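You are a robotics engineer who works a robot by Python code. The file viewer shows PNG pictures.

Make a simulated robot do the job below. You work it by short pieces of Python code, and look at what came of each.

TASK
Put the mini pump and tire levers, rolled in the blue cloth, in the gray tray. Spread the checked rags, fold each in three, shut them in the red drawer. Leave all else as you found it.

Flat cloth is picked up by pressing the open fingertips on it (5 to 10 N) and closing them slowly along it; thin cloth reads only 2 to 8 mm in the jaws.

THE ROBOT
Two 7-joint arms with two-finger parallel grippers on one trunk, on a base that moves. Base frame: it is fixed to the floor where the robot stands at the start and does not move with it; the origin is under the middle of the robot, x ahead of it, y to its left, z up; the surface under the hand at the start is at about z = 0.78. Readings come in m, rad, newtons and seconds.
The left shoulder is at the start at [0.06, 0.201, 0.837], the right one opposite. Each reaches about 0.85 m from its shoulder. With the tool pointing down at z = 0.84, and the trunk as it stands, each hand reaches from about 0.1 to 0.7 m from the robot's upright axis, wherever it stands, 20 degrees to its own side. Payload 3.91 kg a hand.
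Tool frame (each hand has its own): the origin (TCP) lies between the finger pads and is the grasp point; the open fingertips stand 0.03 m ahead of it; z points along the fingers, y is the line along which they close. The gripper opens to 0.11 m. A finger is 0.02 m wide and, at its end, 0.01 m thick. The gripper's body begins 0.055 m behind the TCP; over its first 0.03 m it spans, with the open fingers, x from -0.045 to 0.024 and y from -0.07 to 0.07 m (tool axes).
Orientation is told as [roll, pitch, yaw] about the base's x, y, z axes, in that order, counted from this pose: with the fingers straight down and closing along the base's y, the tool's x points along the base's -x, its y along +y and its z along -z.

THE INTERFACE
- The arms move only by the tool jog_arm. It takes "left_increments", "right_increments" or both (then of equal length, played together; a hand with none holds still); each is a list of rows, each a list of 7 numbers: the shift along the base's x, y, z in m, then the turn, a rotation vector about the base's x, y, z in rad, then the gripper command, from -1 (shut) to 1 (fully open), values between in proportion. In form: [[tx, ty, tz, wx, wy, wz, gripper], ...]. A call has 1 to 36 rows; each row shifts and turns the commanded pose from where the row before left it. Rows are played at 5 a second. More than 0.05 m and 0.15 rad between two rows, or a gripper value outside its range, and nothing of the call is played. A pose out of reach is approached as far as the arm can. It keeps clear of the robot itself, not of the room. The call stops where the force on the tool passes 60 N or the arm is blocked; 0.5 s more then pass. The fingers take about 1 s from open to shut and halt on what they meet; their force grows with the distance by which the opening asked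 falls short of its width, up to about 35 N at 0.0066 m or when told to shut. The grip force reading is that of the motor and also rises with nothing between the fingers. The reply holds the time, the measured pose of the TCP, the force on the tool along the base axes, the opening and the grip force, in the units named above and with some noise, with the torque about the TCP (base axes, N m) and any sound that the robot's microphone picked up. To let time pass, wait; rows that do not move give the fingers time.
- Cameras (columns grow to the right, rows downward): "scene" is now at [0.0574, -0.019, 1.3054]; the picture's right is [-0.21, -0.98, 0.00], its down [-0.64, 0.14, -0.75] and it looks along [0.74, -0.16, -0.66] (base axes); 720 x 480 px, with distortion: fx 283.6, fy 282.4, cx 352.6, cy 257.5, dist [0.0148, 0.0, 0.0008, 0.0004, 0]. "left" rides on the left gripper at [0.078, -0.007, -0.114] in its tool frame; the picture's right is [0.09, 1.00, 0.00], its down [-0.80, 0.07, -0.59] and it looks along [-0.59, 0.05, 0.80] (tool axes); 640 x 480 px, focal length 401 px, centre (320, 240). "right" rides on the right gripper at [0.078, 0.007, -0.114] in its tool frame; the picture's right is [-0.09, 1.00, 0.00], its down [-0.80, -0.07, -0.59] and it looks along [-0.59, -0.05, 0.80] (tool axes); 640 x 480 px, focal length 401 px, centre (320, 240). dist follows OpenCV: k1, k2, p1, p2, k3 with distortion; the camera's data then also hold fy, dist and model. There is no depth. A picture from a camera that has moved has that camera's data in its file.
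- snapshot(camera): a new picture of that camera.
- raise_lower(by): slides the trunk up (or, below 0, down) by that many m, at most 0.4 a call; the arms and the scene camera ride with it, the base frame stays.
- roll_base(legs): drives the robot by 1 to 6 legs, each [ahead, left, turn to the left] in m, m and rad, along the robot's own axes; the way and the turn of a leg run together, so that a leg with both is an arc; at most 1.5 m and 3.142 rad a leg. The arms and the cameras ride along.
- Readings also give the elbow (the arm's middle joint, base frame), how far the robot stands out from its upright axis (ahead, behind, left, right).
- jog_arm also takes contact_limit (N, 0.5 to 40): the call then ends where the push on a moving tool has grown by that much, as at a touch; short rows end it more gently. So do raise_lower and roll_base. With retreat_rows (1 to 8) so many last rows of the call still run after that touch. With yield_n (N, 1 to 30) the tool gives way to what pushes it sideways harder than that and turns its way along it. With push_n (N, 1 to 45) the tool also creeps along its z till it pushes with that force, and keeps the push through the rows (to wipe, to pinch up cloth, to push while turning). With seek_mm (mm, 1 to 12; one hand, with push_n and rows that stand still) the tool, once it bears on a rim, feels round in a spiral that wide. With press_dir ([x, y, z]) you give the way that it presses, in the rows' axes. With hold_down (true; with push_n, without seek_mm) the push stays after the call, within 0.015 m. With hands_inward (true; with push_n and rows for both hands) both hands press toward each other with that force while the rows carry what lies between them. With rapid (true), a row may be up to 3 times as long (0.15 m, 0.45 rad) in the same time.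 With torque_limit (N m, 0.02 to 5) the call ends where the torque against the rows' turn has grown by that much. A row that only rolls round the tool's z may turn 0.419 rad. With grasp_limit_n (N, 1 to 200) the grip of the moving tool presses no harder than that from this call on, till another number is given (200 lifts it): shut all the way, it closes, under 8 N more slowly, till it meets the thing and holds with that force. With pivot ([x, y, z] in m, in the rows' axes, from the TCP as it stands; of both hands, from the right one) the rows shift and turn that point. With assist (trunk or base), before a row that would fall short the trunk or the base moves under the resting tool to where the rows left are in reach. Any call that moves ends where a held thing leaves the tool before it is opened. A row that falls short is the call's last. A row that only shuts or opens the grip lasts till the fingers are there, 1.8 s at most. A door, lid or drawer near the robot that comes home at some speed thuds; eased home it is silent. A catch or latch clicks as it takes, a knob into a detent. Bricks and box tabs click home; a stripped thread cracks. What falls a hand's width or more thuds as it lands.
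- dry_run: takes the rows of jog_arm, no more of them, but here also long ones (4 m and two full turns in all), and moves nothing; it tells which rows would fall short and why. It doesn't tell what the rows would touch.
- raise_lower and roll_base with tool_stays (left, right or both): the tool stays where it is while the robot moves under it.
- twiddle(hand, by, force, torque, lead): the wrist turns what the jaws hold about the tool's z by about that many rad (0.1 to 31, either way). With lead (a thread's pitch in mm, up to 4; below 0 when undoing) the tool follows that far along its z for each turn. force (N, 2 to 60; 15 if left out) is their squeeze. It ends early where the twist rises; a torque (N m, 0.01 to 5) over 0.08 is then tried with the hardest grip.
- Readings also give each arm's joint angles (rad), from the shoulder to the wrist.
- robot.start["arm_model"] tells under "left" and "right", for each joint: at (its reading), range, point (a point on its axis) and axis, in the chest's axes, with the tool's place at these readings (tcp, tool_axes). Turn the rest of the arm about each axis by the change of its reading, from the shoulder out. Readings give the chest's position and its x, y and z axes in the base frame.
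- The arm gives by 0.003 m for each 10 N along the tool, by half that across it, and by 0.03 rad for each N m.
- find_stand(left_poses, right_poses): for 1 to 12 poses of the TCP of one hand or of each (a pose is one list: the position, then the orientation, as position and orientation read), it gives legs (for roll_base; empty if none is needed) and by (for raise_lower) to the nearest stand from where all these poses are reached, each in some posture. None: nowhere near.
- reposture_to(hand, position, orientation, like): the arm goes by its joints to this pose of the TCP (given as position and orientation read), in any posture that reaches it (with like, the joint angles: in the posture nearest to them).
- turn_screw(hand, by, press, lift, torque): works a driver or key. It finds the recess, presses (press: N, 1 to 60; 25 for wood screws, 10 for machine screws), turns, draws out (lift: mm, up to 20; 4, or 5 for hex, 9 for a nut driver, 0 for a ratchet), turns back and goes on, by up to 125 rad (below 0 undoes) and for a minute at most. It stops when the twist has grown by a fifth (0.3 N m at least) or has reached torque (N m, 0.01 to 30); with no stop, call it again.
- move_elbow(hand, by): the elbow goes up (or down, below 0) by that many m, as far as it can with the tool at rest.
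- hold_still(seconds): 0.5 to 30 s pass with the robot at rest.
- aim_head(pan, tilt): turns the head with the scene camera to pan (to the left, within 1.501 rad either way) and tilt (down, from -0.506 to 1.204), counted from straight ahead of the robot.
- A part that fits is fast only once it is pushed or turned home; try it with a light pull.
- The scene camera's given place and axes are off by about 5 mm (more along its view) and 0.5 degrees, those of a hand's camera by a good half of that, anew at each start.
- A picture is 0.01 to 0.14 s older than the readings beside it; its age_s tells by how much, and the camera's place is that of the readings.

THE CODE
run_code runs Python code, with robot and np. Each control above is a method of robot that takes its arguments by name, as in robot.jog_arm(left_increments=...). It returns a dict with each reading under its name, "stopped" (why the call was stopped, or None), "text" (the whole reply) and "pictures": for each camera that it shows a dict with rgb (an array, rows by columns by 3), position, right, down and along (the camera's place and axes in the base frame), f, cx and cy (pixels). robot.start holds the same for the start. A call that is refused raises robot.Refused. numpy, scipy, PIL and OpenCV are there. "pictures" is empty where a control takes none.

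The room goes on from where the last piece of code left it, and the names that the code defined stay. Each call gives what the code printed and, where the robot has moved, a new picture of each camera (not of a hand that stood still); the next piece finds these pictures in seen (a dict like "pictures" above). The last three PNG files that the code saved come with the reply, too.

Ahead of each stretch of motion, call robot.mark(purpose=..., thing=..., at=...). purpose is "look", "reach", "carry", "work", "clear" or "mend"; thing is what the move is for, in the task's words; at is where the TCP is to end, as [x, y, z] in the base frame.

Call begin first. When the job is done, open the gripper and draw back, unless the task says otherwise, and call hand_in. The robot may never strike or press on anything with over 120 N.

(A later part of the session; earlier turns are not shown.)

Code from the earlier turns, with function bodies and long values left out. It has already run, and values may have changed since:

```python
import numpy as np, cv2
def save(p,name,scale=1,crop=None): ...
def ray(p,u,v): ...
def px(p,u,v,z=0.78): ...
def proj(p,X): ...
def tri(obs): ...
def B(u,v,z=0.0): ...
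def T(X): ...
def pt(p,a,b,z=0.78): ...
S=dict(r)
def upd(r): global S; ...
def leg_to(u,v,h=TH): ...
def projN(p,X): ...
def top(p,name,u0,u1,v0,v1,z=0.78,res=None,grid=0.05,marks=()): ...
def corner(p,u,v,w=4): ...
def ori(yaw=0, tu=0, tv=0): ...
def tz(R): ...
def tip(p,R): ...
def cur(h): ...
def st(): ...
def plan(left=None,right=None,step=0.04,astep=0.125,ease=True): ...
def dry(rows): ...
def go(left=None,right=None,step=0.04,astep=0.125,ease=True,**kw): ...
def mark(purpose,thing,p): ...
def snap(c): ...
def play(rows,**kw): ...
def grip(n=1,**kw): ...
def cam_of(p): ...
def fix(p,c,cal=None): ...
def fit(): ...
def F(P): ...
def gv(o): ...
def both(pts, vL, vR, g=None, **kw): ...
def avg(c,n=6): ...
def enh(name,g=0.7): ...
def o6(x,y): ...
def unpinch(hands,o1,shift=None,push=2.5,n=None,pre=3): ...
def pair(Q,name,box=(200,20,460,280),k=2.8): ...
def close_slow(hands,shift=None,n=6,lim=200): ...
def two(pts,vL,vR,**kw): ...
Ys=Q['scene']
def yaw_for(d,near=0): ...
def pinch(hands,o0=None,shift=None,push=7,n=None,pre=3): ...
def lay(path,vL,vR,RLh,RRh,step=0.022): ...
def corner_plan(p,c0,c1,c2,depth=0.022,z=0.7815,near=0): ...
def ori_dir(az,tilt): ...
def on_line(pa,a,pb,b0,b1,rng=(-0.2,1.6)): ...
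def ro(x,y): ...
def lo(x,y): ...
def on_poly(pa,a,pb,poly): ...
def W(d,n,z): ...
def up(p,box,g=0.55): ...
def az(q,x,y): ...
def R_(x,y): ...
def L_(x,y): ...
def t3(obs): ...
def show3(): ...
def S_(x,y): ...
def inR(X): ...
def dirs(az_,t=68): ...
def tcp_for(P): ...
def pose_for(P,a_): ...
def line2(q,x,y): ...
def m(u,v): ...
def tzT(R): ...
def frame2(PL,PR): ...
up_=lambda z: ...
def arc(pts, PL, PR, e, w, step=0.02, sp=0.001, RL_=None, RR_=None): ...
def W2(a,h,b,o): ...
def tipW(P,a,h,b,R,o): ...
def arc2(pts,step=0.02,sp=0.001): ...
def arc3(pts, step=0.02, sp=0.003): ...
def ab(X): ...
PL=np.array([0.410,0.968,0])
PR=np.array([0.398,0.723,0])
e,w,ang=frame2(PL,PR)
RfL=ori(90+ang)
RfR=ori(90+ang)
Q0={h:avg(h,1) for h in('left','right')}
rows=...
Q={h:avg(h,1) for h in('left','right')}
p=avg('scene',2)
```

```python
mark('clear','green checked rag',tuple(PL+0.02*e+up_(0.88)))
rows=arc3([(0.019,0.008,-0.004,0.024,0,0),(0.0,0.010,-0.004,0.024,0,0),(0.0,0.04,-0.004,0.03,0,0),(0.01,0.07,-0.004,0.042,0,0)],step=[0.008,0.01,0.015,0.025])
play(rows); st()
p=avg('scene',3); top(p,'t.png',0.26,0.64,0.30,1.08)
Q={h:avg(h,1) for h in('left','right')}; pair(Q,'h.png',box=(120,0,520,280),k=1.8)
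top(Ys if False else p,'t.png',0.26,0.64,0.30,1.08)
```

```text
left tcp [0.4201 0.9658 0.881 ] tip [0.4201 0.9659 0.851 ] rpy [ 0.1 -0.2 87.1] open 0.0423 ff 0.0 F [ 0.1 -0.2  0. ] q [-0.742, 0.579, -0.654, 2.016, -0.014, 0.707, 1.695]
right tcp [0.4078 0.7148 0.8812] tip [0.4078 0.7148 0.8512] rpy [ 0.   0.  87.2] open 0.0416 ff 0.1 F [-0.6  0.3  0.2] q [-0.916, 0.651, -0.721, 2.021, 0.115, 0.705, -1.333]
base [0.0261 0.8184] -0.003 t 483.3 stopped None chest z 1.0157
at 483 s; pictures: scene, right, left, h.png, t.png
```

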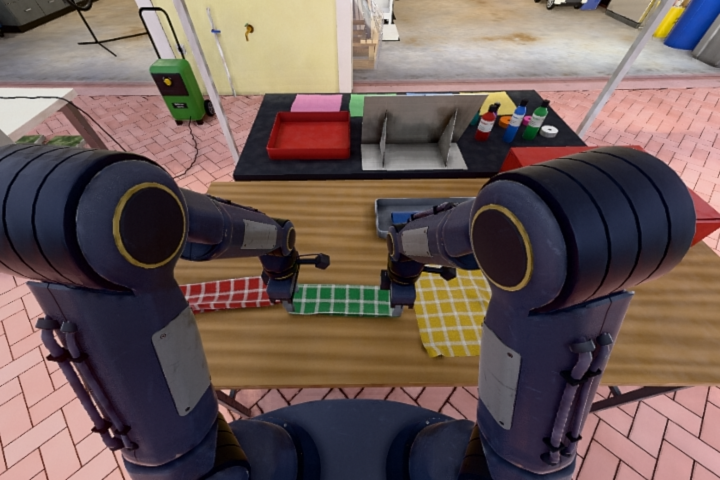

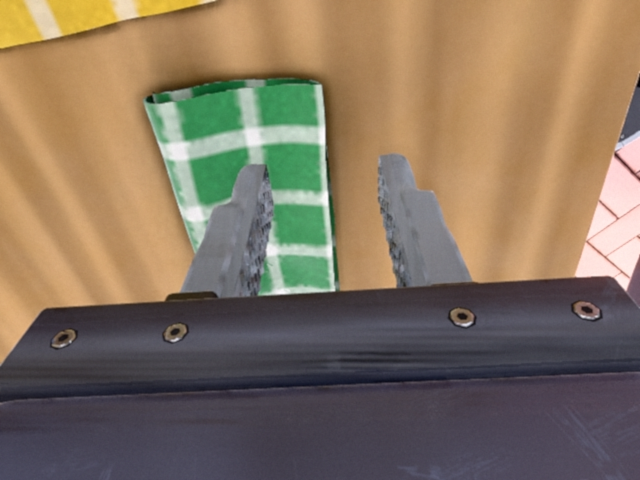

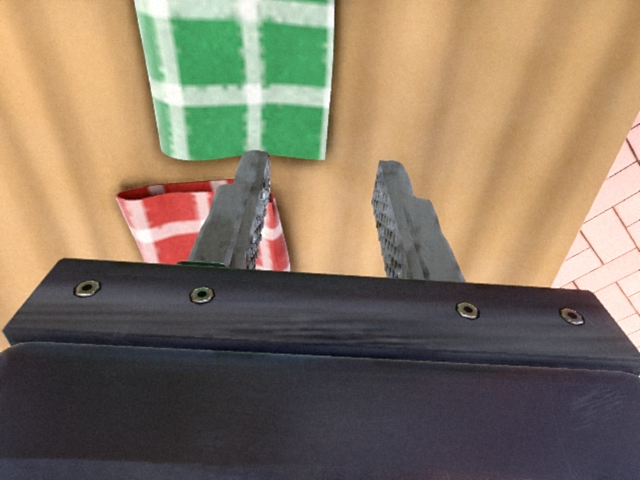

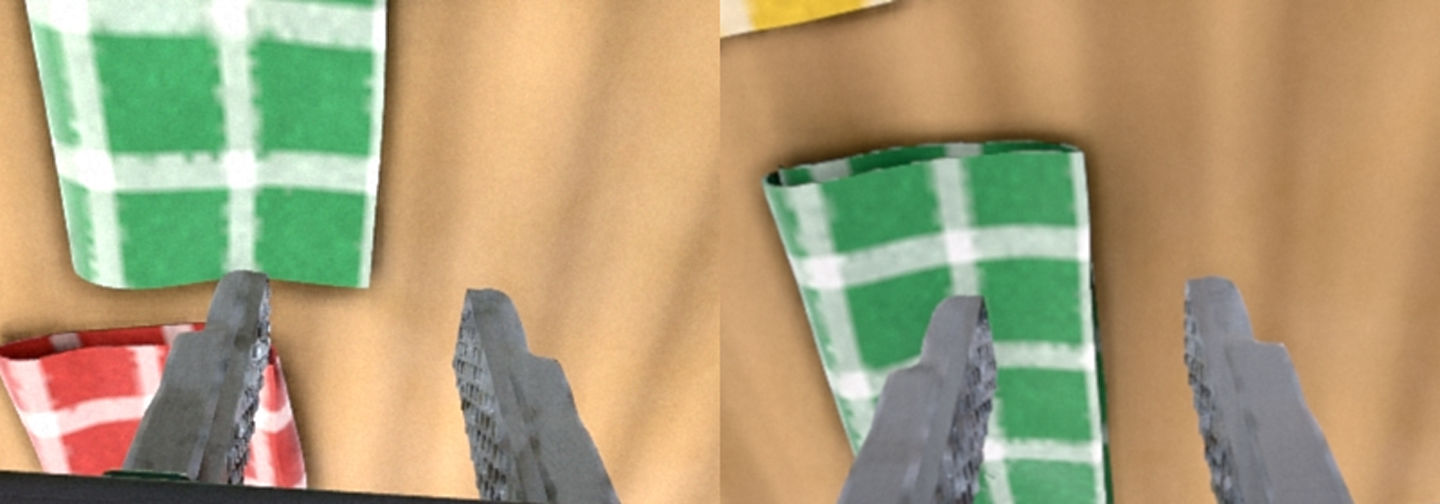

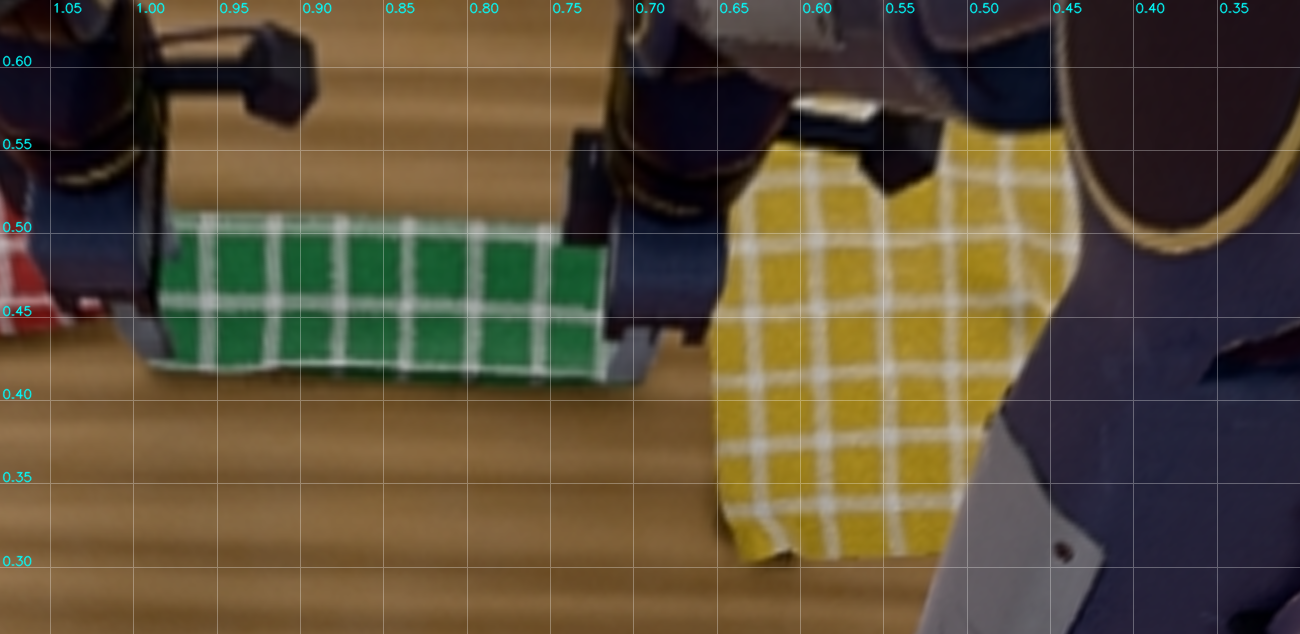

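```python
mark('reach','yellow checked rag',(0.405,0.63,0.812))
upd(robot.roll_base(legs=[leg_to(0.025,0.495)])); st()
p=avg('scene',3); top(p,'t.png',0.26,0.66,0.28,0.74)
Q={h:avg(h,2) for h in('left','right')}; pair(Q,'h.png',box=(20,0,620,280),k=1.2)
top(Q['right'],'r.png',0.26,0.62,0.32,0.52,z=0.7815,grid=0.02)
```

```text
left tcp [0.4183 0.6418 0.8805] tip [0.4182 0.642  0.8505] rpy [ 0.1 -0.2 87.4] open 0.0423 ff 0.0 F [ 0.4  0.4 -0.1] q [-0.742, 0.579, -0.656, 2.016, -0.016, 0.705, 1.695]
right tcp [0.4072 0.3911 0.881 ] tip [0.4072 0.3911 0.851 ] rpy [ 0.   0.  87.5] open 0.0416 ff 0.1 F [-0.5  0.4  0.5] q [-0.915, 0.651, -0.719, 2.021, 0.119, 0.705, -1.335]
base [0.0199 0.4933] 0.002 t 485.5 stopped None chest z 1.0157
at 486 s; pictures: scene, right, left, t.png, h.png, r.png
```

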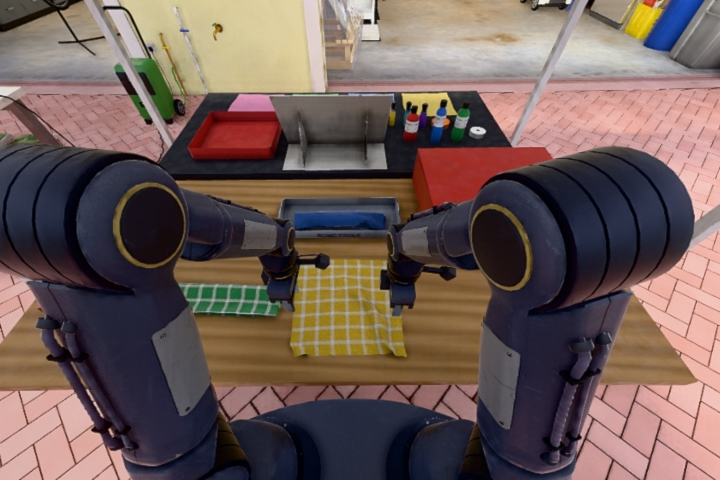

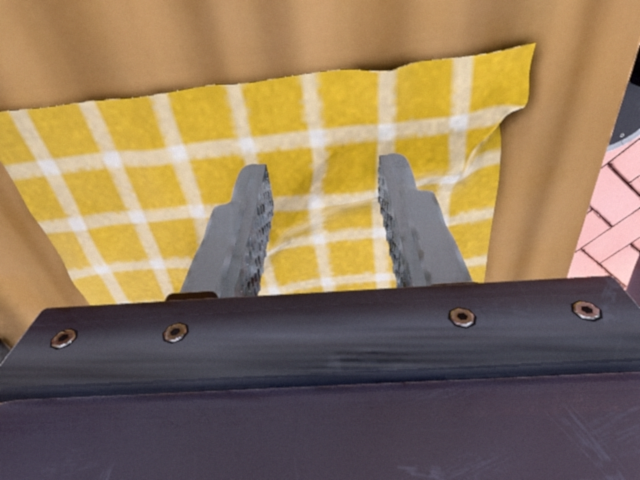

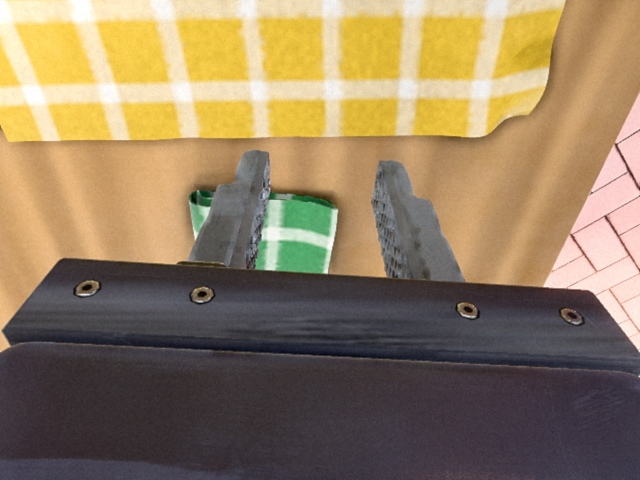

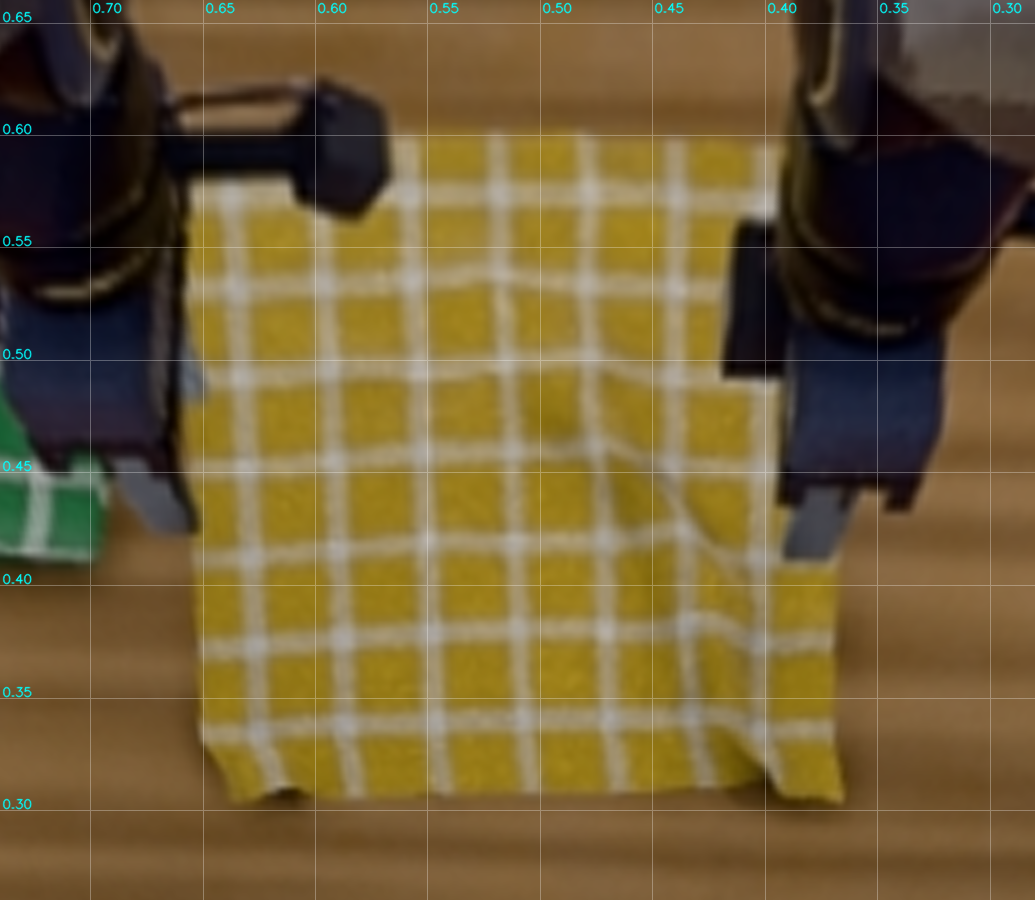

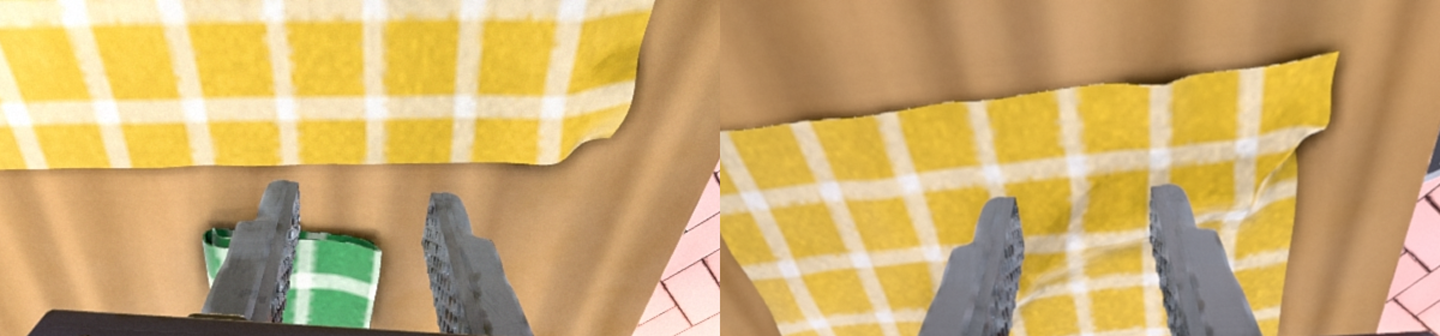

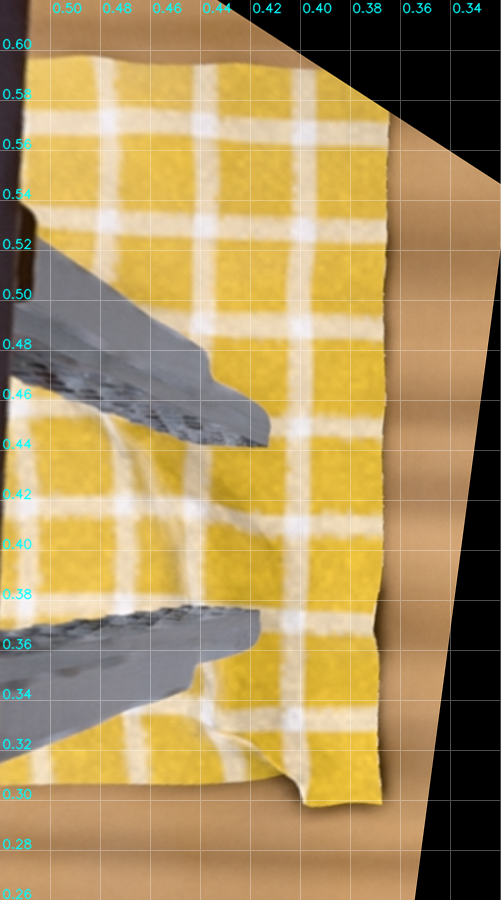

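```python
PL=np.array([0.398,0.631,0]);PR=np.array([0.3955,0.390,0]); e,w,ang=frame2(PL,PR); print(ang)
RfL=ori(90+ang);RfR=ori(90+ang)
go(left=[(PL+up_(0.835),RfL,0.042),(PL+up_(0.8138),RfL,0.042)],right=[(PR+up_(0.835),RfR,0.042),(PR+up_(0.8138),RfR,0.042)],step=[0.025,0.015])
mark('work','yellow checked rag',tuple(PL+up_(1.01)))
pinch(['left','right'],push=10,n=10,pre=4); st()
Q0={h:avg(h,1) for h in('left','right')}; pair(Q0,'h0.png',box=(120,0,520,280),k=1.8)
if S['left_opening']>0.001 and S['right_opening']>0.001:
    play(arc3([(0.003,0.025,0,0,0,0),(0.015,0.11,0,0,0,2),(0.0,0.20,0,0,0,3)],step=[0.012,0.025,0.025],sp=0.003)); upd(robot.hold_still(seconds=0.5)); st()
p=avg('scene',1); save(p,'s.png',5,crop=(235,200,455,370))
Q={h:avg(h,1) for h in('left','right')}; pair(Q,'h.png',box=(170,0,470,230),k=2.4)
```

```text
-0.5943332414715267
left tcp [0.3988 0.6298 0.8116] tip [0.3989 0.6299 0.7816] rpy [-0.2 -0.2 89.3] open 0.0028 ff 9.9 F [ 1.   1.6 15.1] q [-0.663, 0.745, -0.574, 2.107, 0.07, 0.447, 1.696]
right tcp [0.3957 0.3895 0.812 ] tip [0.3956 0.3894 0.782 ] rpy [ 0.2  0.2 89.4] open 0.0024 ff 12.6 F [-1.2 -0.2  4.7] q [-0.768, 0.796, -0.586, 2.082, 0.157, 0.475, -1.395]
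base [0.02   0.4931] 0.002 t 495.6 stopped None chest z 1.0158
left tcp [0.3974 0.6332 1.0071] tip [0.3973 0.6347 0.9771] rpy [ 0.2 -2.9 89.3] open 0.0028 ff 9.7 F [ 0.4  0.2 -0.5] q [-1.07, 0.319, -0.803, 1.902, -0.173, 1.134, 1.92]
right tcp [0.3953 0.3884 1.0072] tip [0.3954 0.387  0.9772] rpy [-0.3  2.7 89.3] open 0.0024 ff 12.3 F [-0.5  0.3  0.1] q [-1.162, 0.391, -0.831, 1.881, -0.098, 1.126, -1.157]
base [0.02   0.4931] 0.002 t 498.9 stopped None chest z 1.016
at 500 s; pictures: scene, right, left, h0.png, s.png, h.png
```

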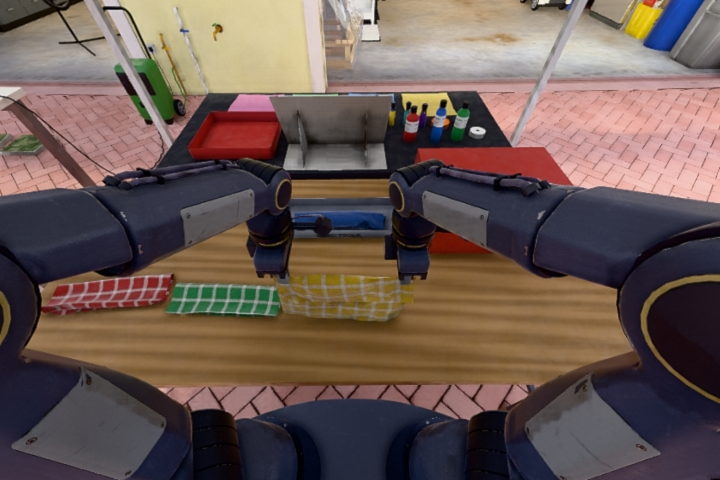

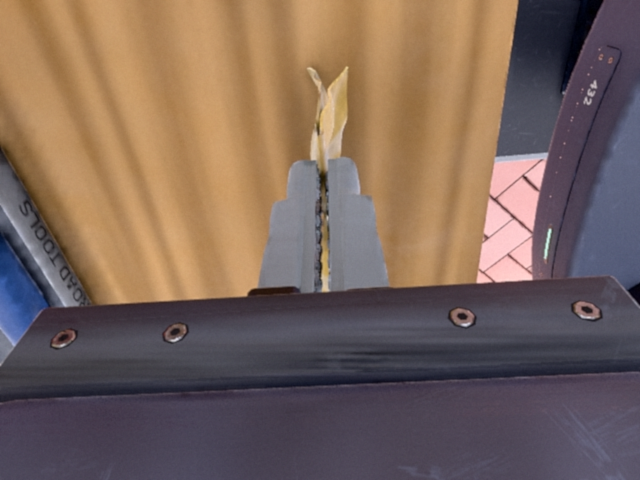

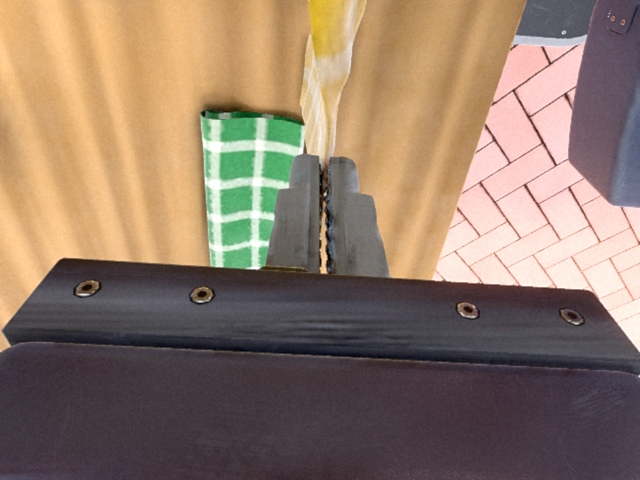

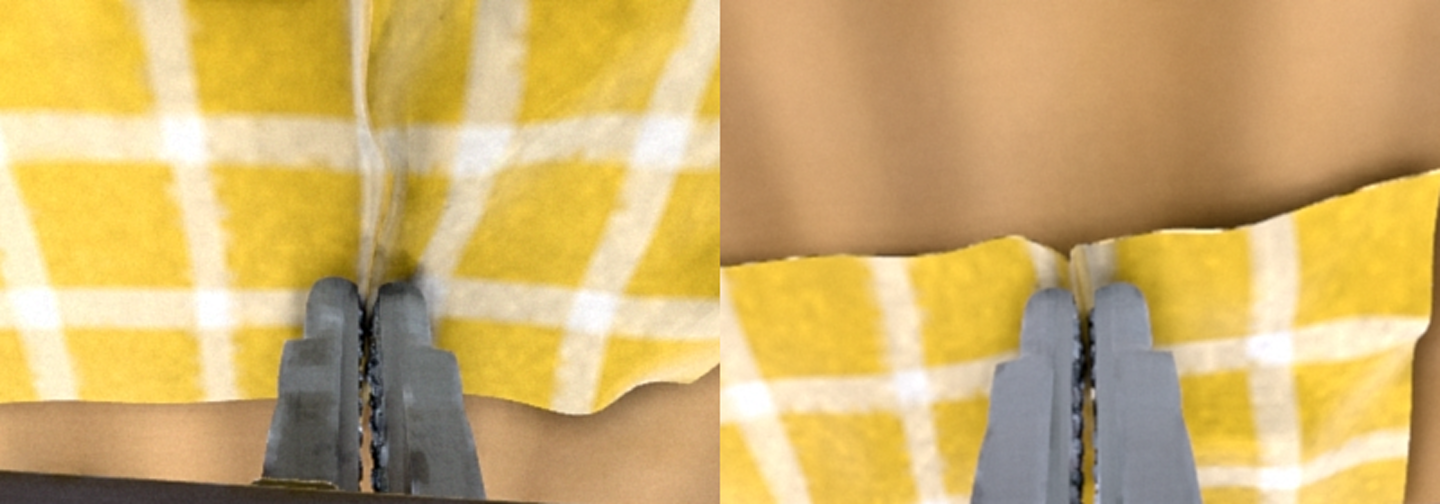

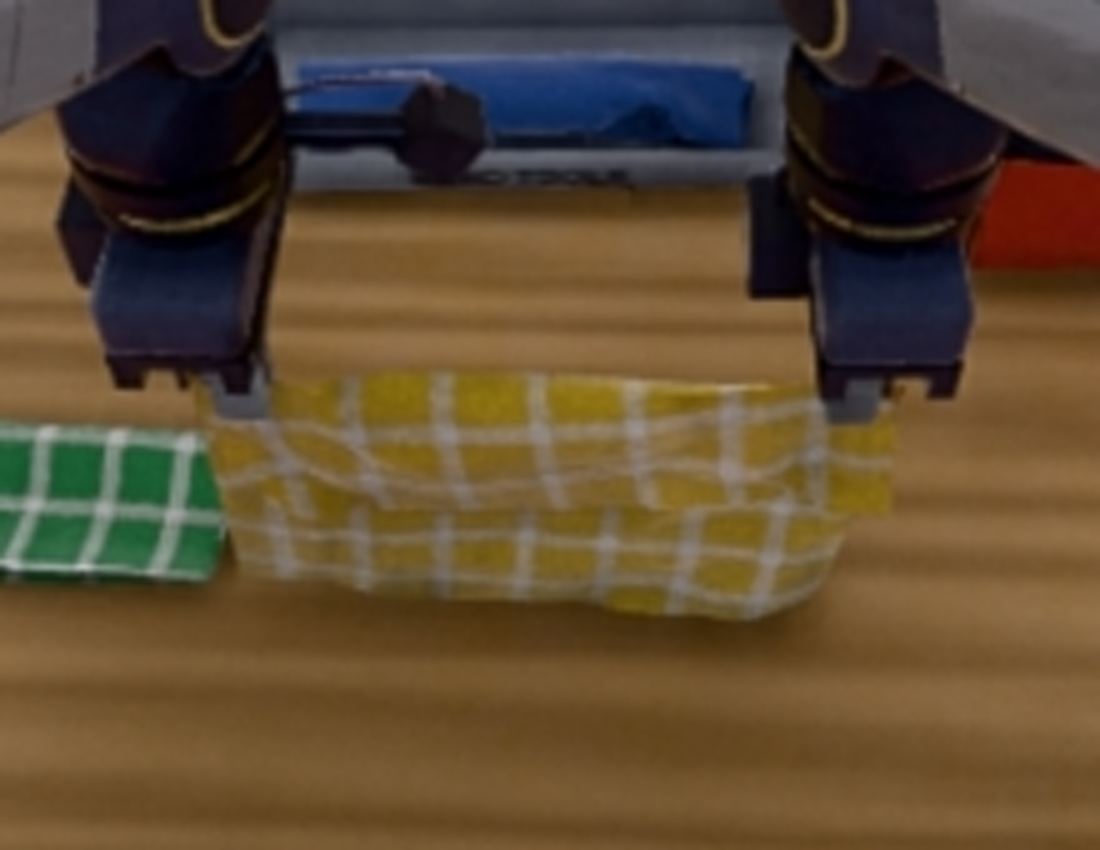

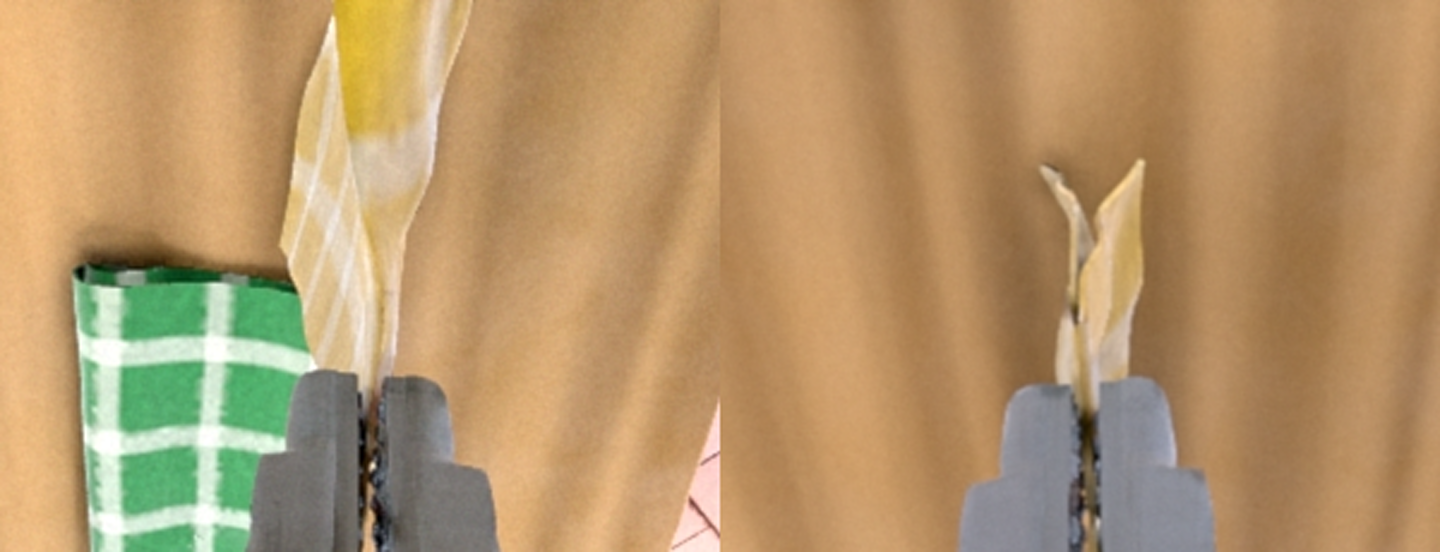

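```python
mark('work','yellow checked rag',tuple(PL+0.10*e+up_(0.903)))
rows=arc3([(0.004,0.181,0,0,0,3),(0.042,0.155,0,0,0,3),(0.087,0.113,0,0,0,3),(0.105,0.095,0,0,0,3)],step=0.015,sp=0.003); print(dry(rows)['text'][:200])
play(rows); st()
p=avg('scene',2); top(p,'t.png',0.32,0.64,0.28,0.74)
Q={h:avg(h,1) for h in('left','right')}; pair(Q,'h.png',box=(200,0,560,280),k=2)
```

```text
every row is in reach
left tcp [0.5029 0.6307 0.9053] tip [0.5028 0.6323 0.8753] rpy [ 0.2 -2.9 89.3] open 0.0028 ff 10.4 F [ 0.2  0.4 -0.1] q [-0.695, 0.733, -0.66, 1.669, 0.033, 0.922, 1.693]
right tcp [0.5006 0.3876 0.9066] tip [0.5005 0.386  0.8766] rpy [ 0.1  3.  89.4] open 0.0024 ff 12.2 F [-0.7  0.2  0.6] q [-0.771, 0.775, -0.677, 1.649, 0.079, 0.939, -1.381]
base [0.02   0.4931] 0.002 t 502.7 stopped None chest z 1.0156
at 503 s; pictures: scene, right, left, t.png, h.png
```

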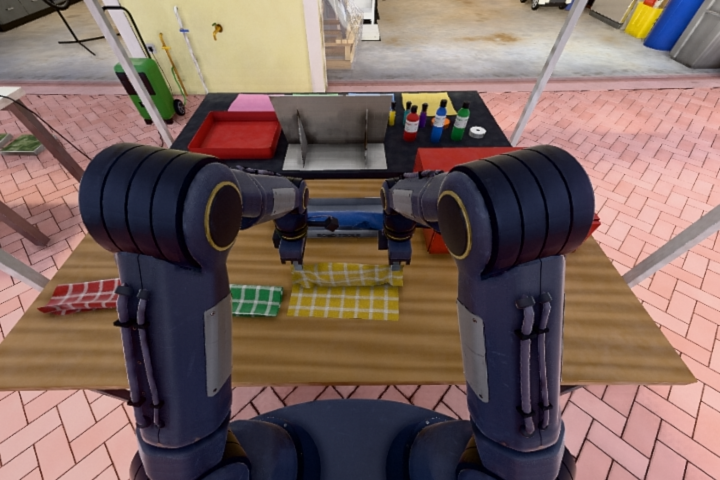

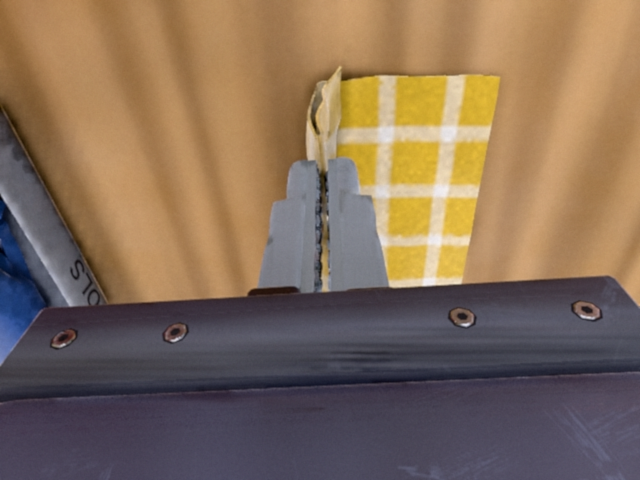

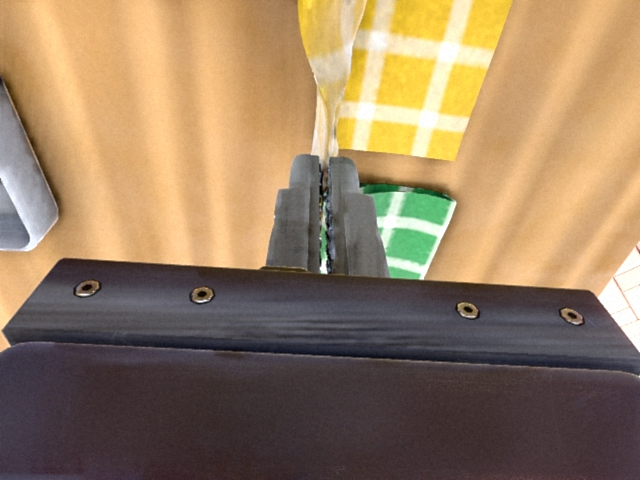

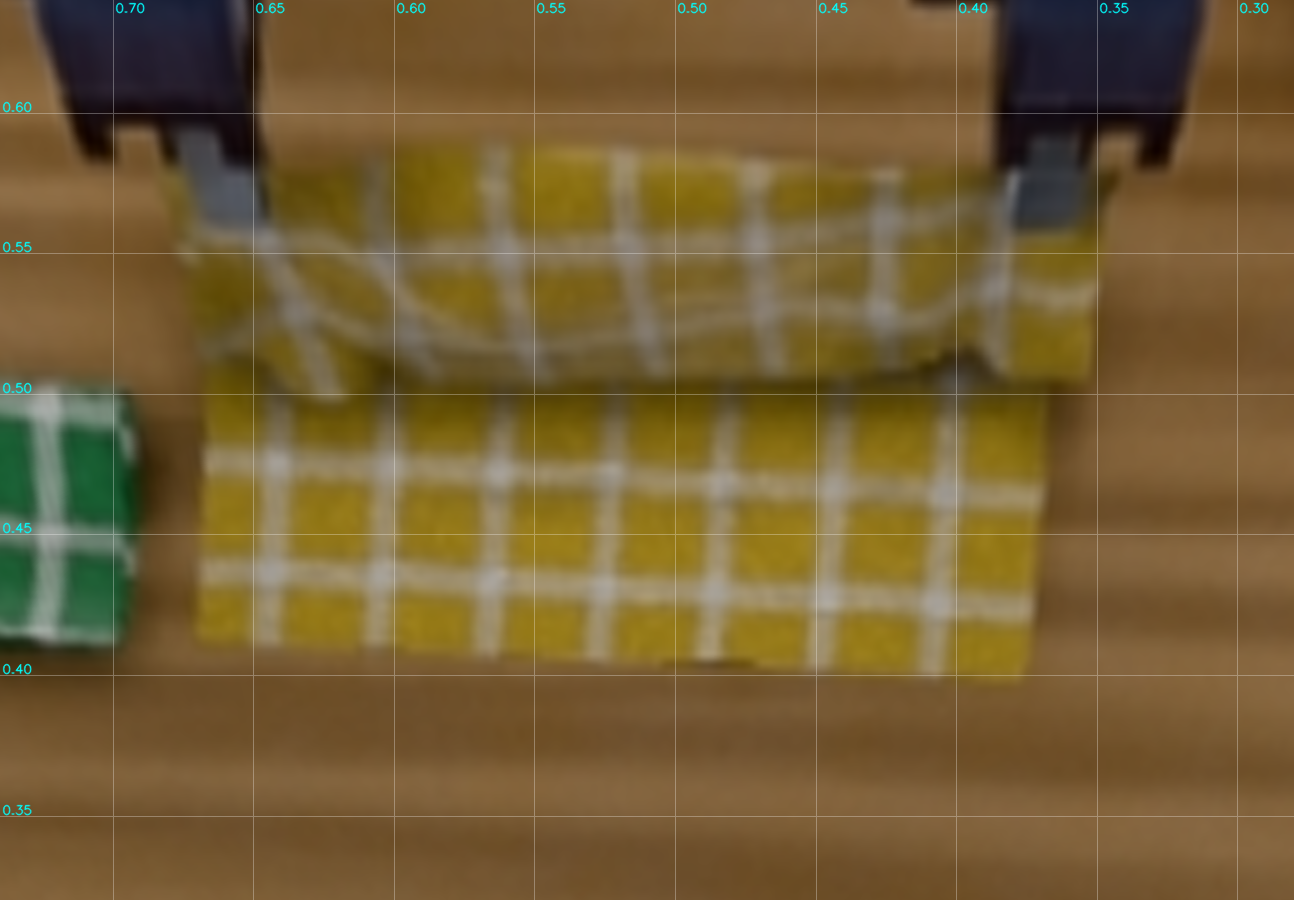

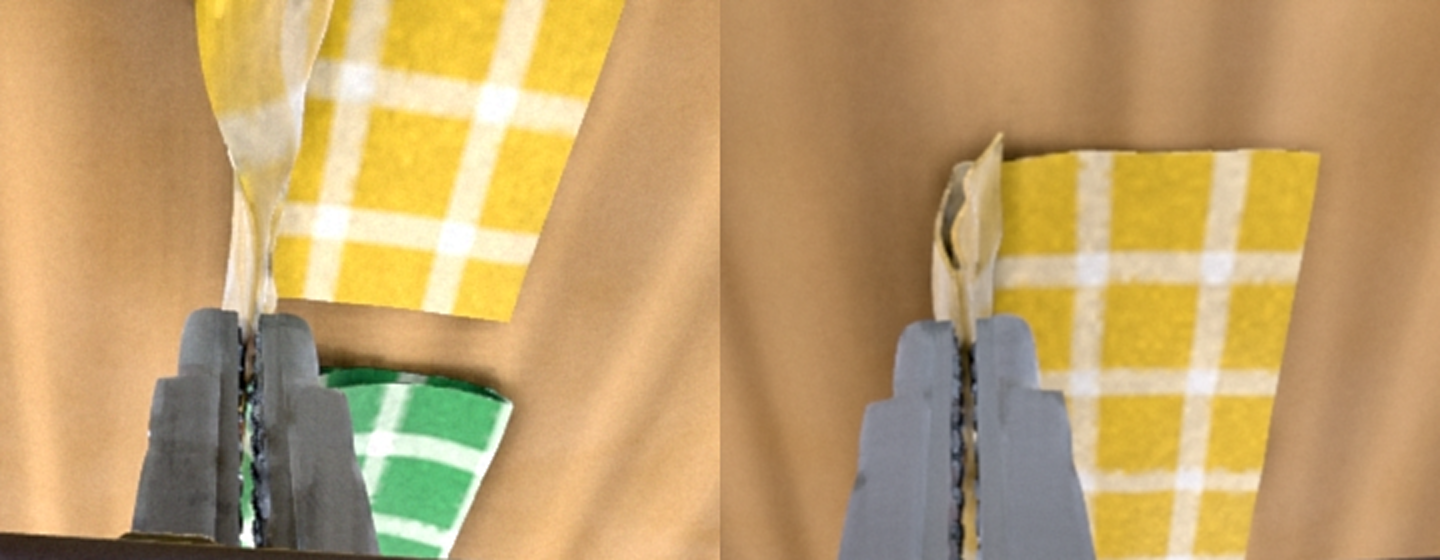

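```python
PL=np.array([0.4108,0.6435,0]);PR=np.array([0.3992,0.4025,0]); e,w,ang=frame2(PL,PR); print(ang)
mark('work','yellow checked rag',tuple(PL+0.018*e+up_(0.82)))
rows=arc3([(0.107,0.084,-0.005,0,0,3),(0.073,0.069,-0.002,0,0,3),(0.039,0.039,0,0,0,1.5),(0.018,0.010,0,0,0,0)],step=0.013,sp=0.003)
play(rows); st()
Q={h:avg(h,1) for h in('left','right')}; pair(Q,'h.png',box=(30,0,430,280),k=1.8)
p=avg('scene',2); top(p,'t.png',0.32,0.64,0.28,0.74)
```

```text
-2.755678382166435
left tcp [0.4285 0.6455 0.8231] tip [0.4286 0.6454 0.7931] rpy [-0.3  0.2 87.6] open 0.0028 ff 9.8 F [0.1 0.1 6.2] q [-0.611, 0.733, -0.593, 2.012, 0.077, 0.532, 1.597]
right tcp [0.4162 0.3983 0.8206] tip [0.4162 0.3983 0.7906] rpy [ 0.   0.1 87.3] open 0.0024 ff 12.6 F [-0.6  0.2  0.7] q [-0.789, 0.815, -0.611, 2.005, 0.188, 0.541, -1.374]
base [0.02   0.4931] 0.002 t 506.1 stopped None chest z 1.0159
at 506 s; pictures: scene, right, left, h.png, t.png
```

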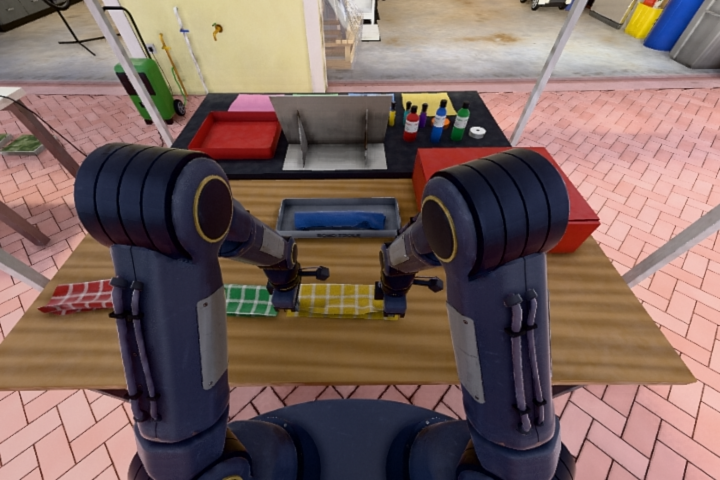

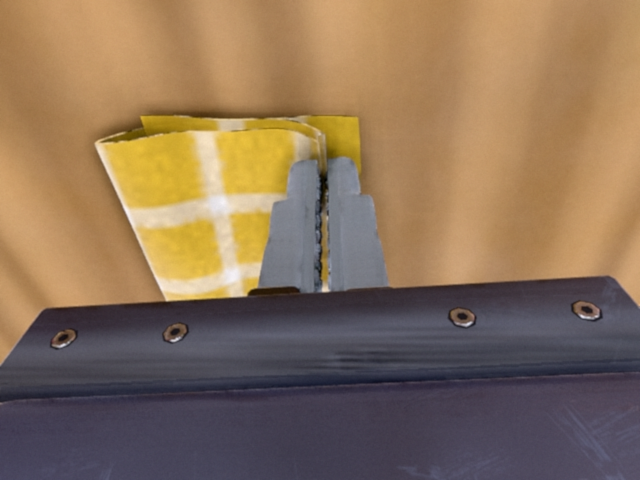

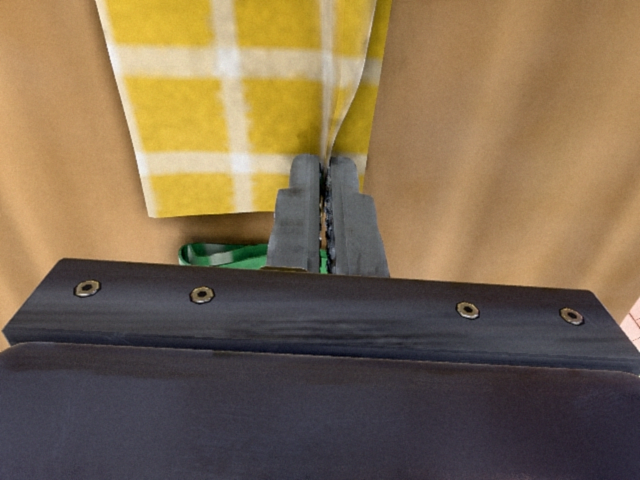

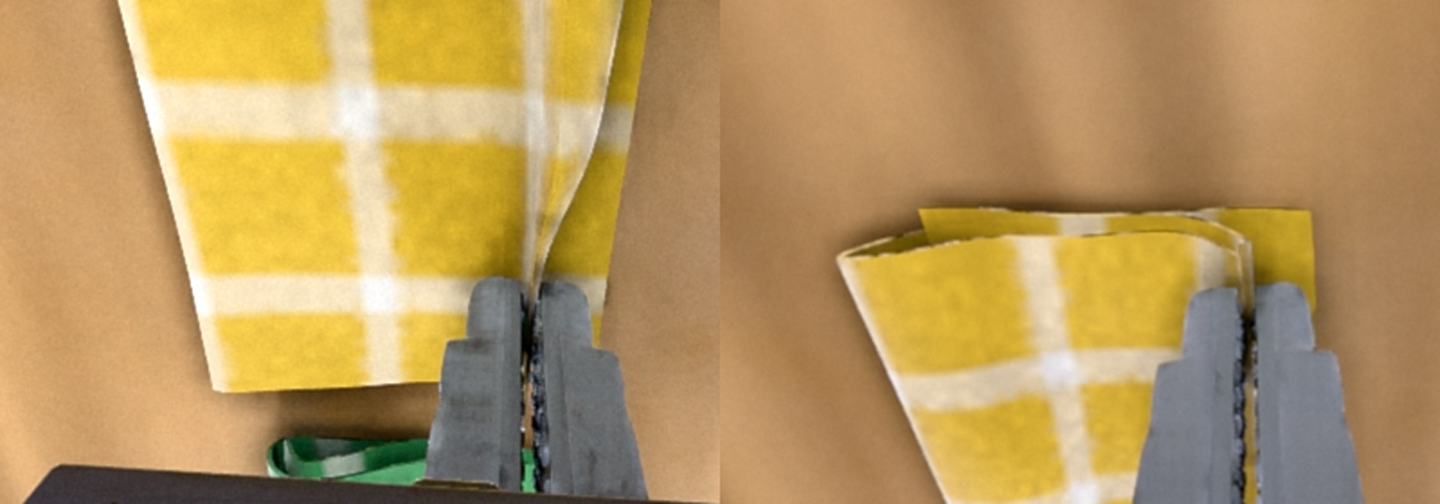

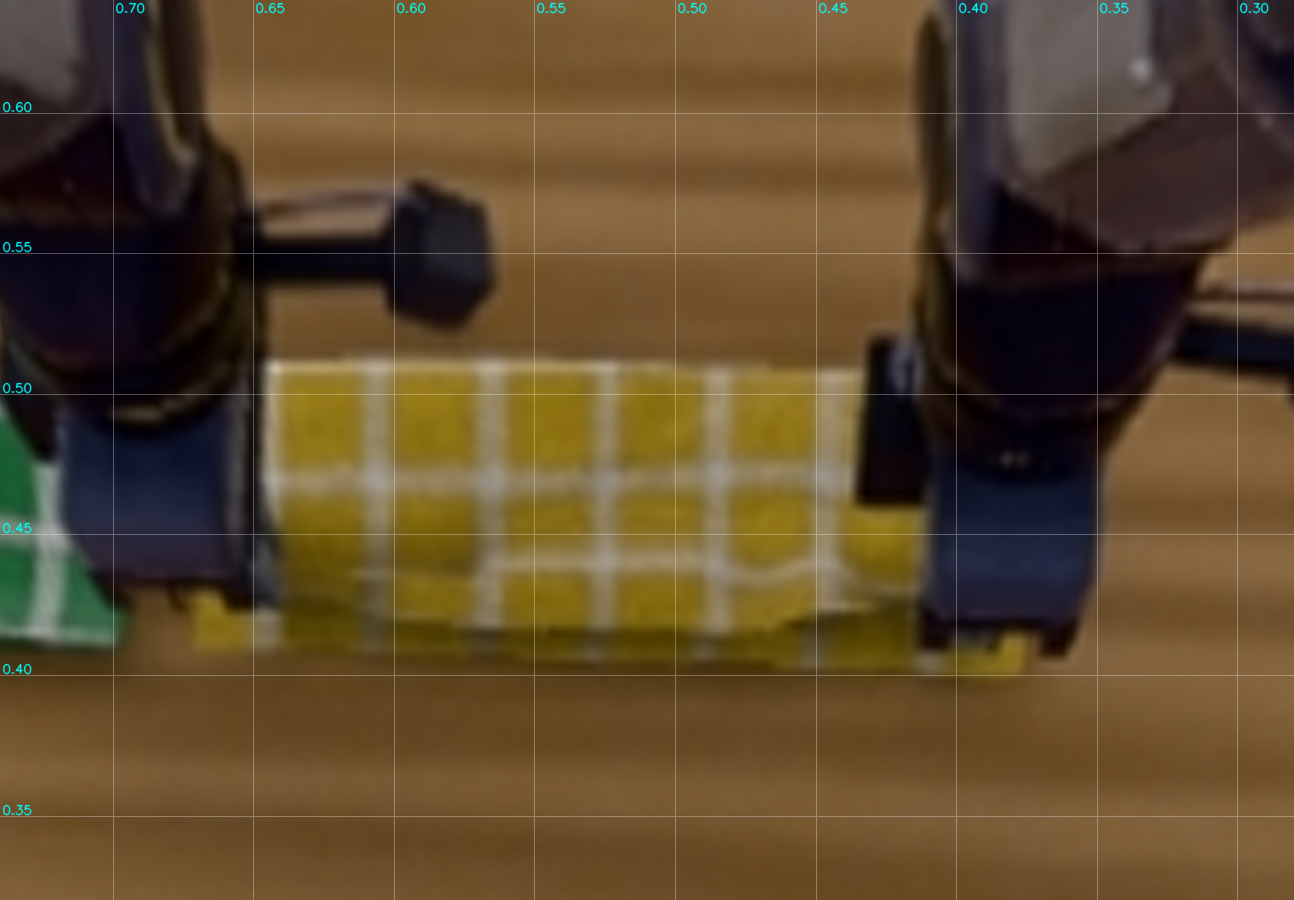

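```python
mark('clear','yellow checked rag',tuple(PL+0.02*e+up_(0.88)))
rows=arc3([(0.012,0.011,0,0.024,0,0),(-0.008,0.012,0,0.024,0,0),(-0.006,0.04,0,0.03,0,0),(0.02,0.075,0,0.042,0,0)],step=[0.008,0.01,0.015,0.025])
play(rows); st()
p=avg('scene',3); top(p,'t.png',0.32,0.64,0.28,0.74)
Q={h:avg(h,2) for h in('left','right')}; pair(Q,'h.png',box=(120,0,520,280),k=1.8)
```

```text
left tcp [0.431  0.6461 0.8842] tip [0.431  0.6462 0.8542] rpy [ 0.  -0.2 87. ] open 0.0416 ff 0.1 F [ 0.2 -0.  -0.6] q [-0.737, 0.599, -0.684, 1.972, 0.021, 0.731, 1.637]
right tcp [0.4196 0.3981 0.8856] tip [0.4195 0.3983 0.8556] rpy [ 0.1 -0.2 87.3] open 0.0416 ff 0.2 F [-0.9  0.1  0.4] q [-0.908, 0.672, -0.712, 1.967, 0.131, 0.742, -1.332]
base [0.02   0.4931] 0.002 t 508.5 stopped None chest z 1.0157
at 508 s; pictures: scene, right, left, t.png, h.png
```

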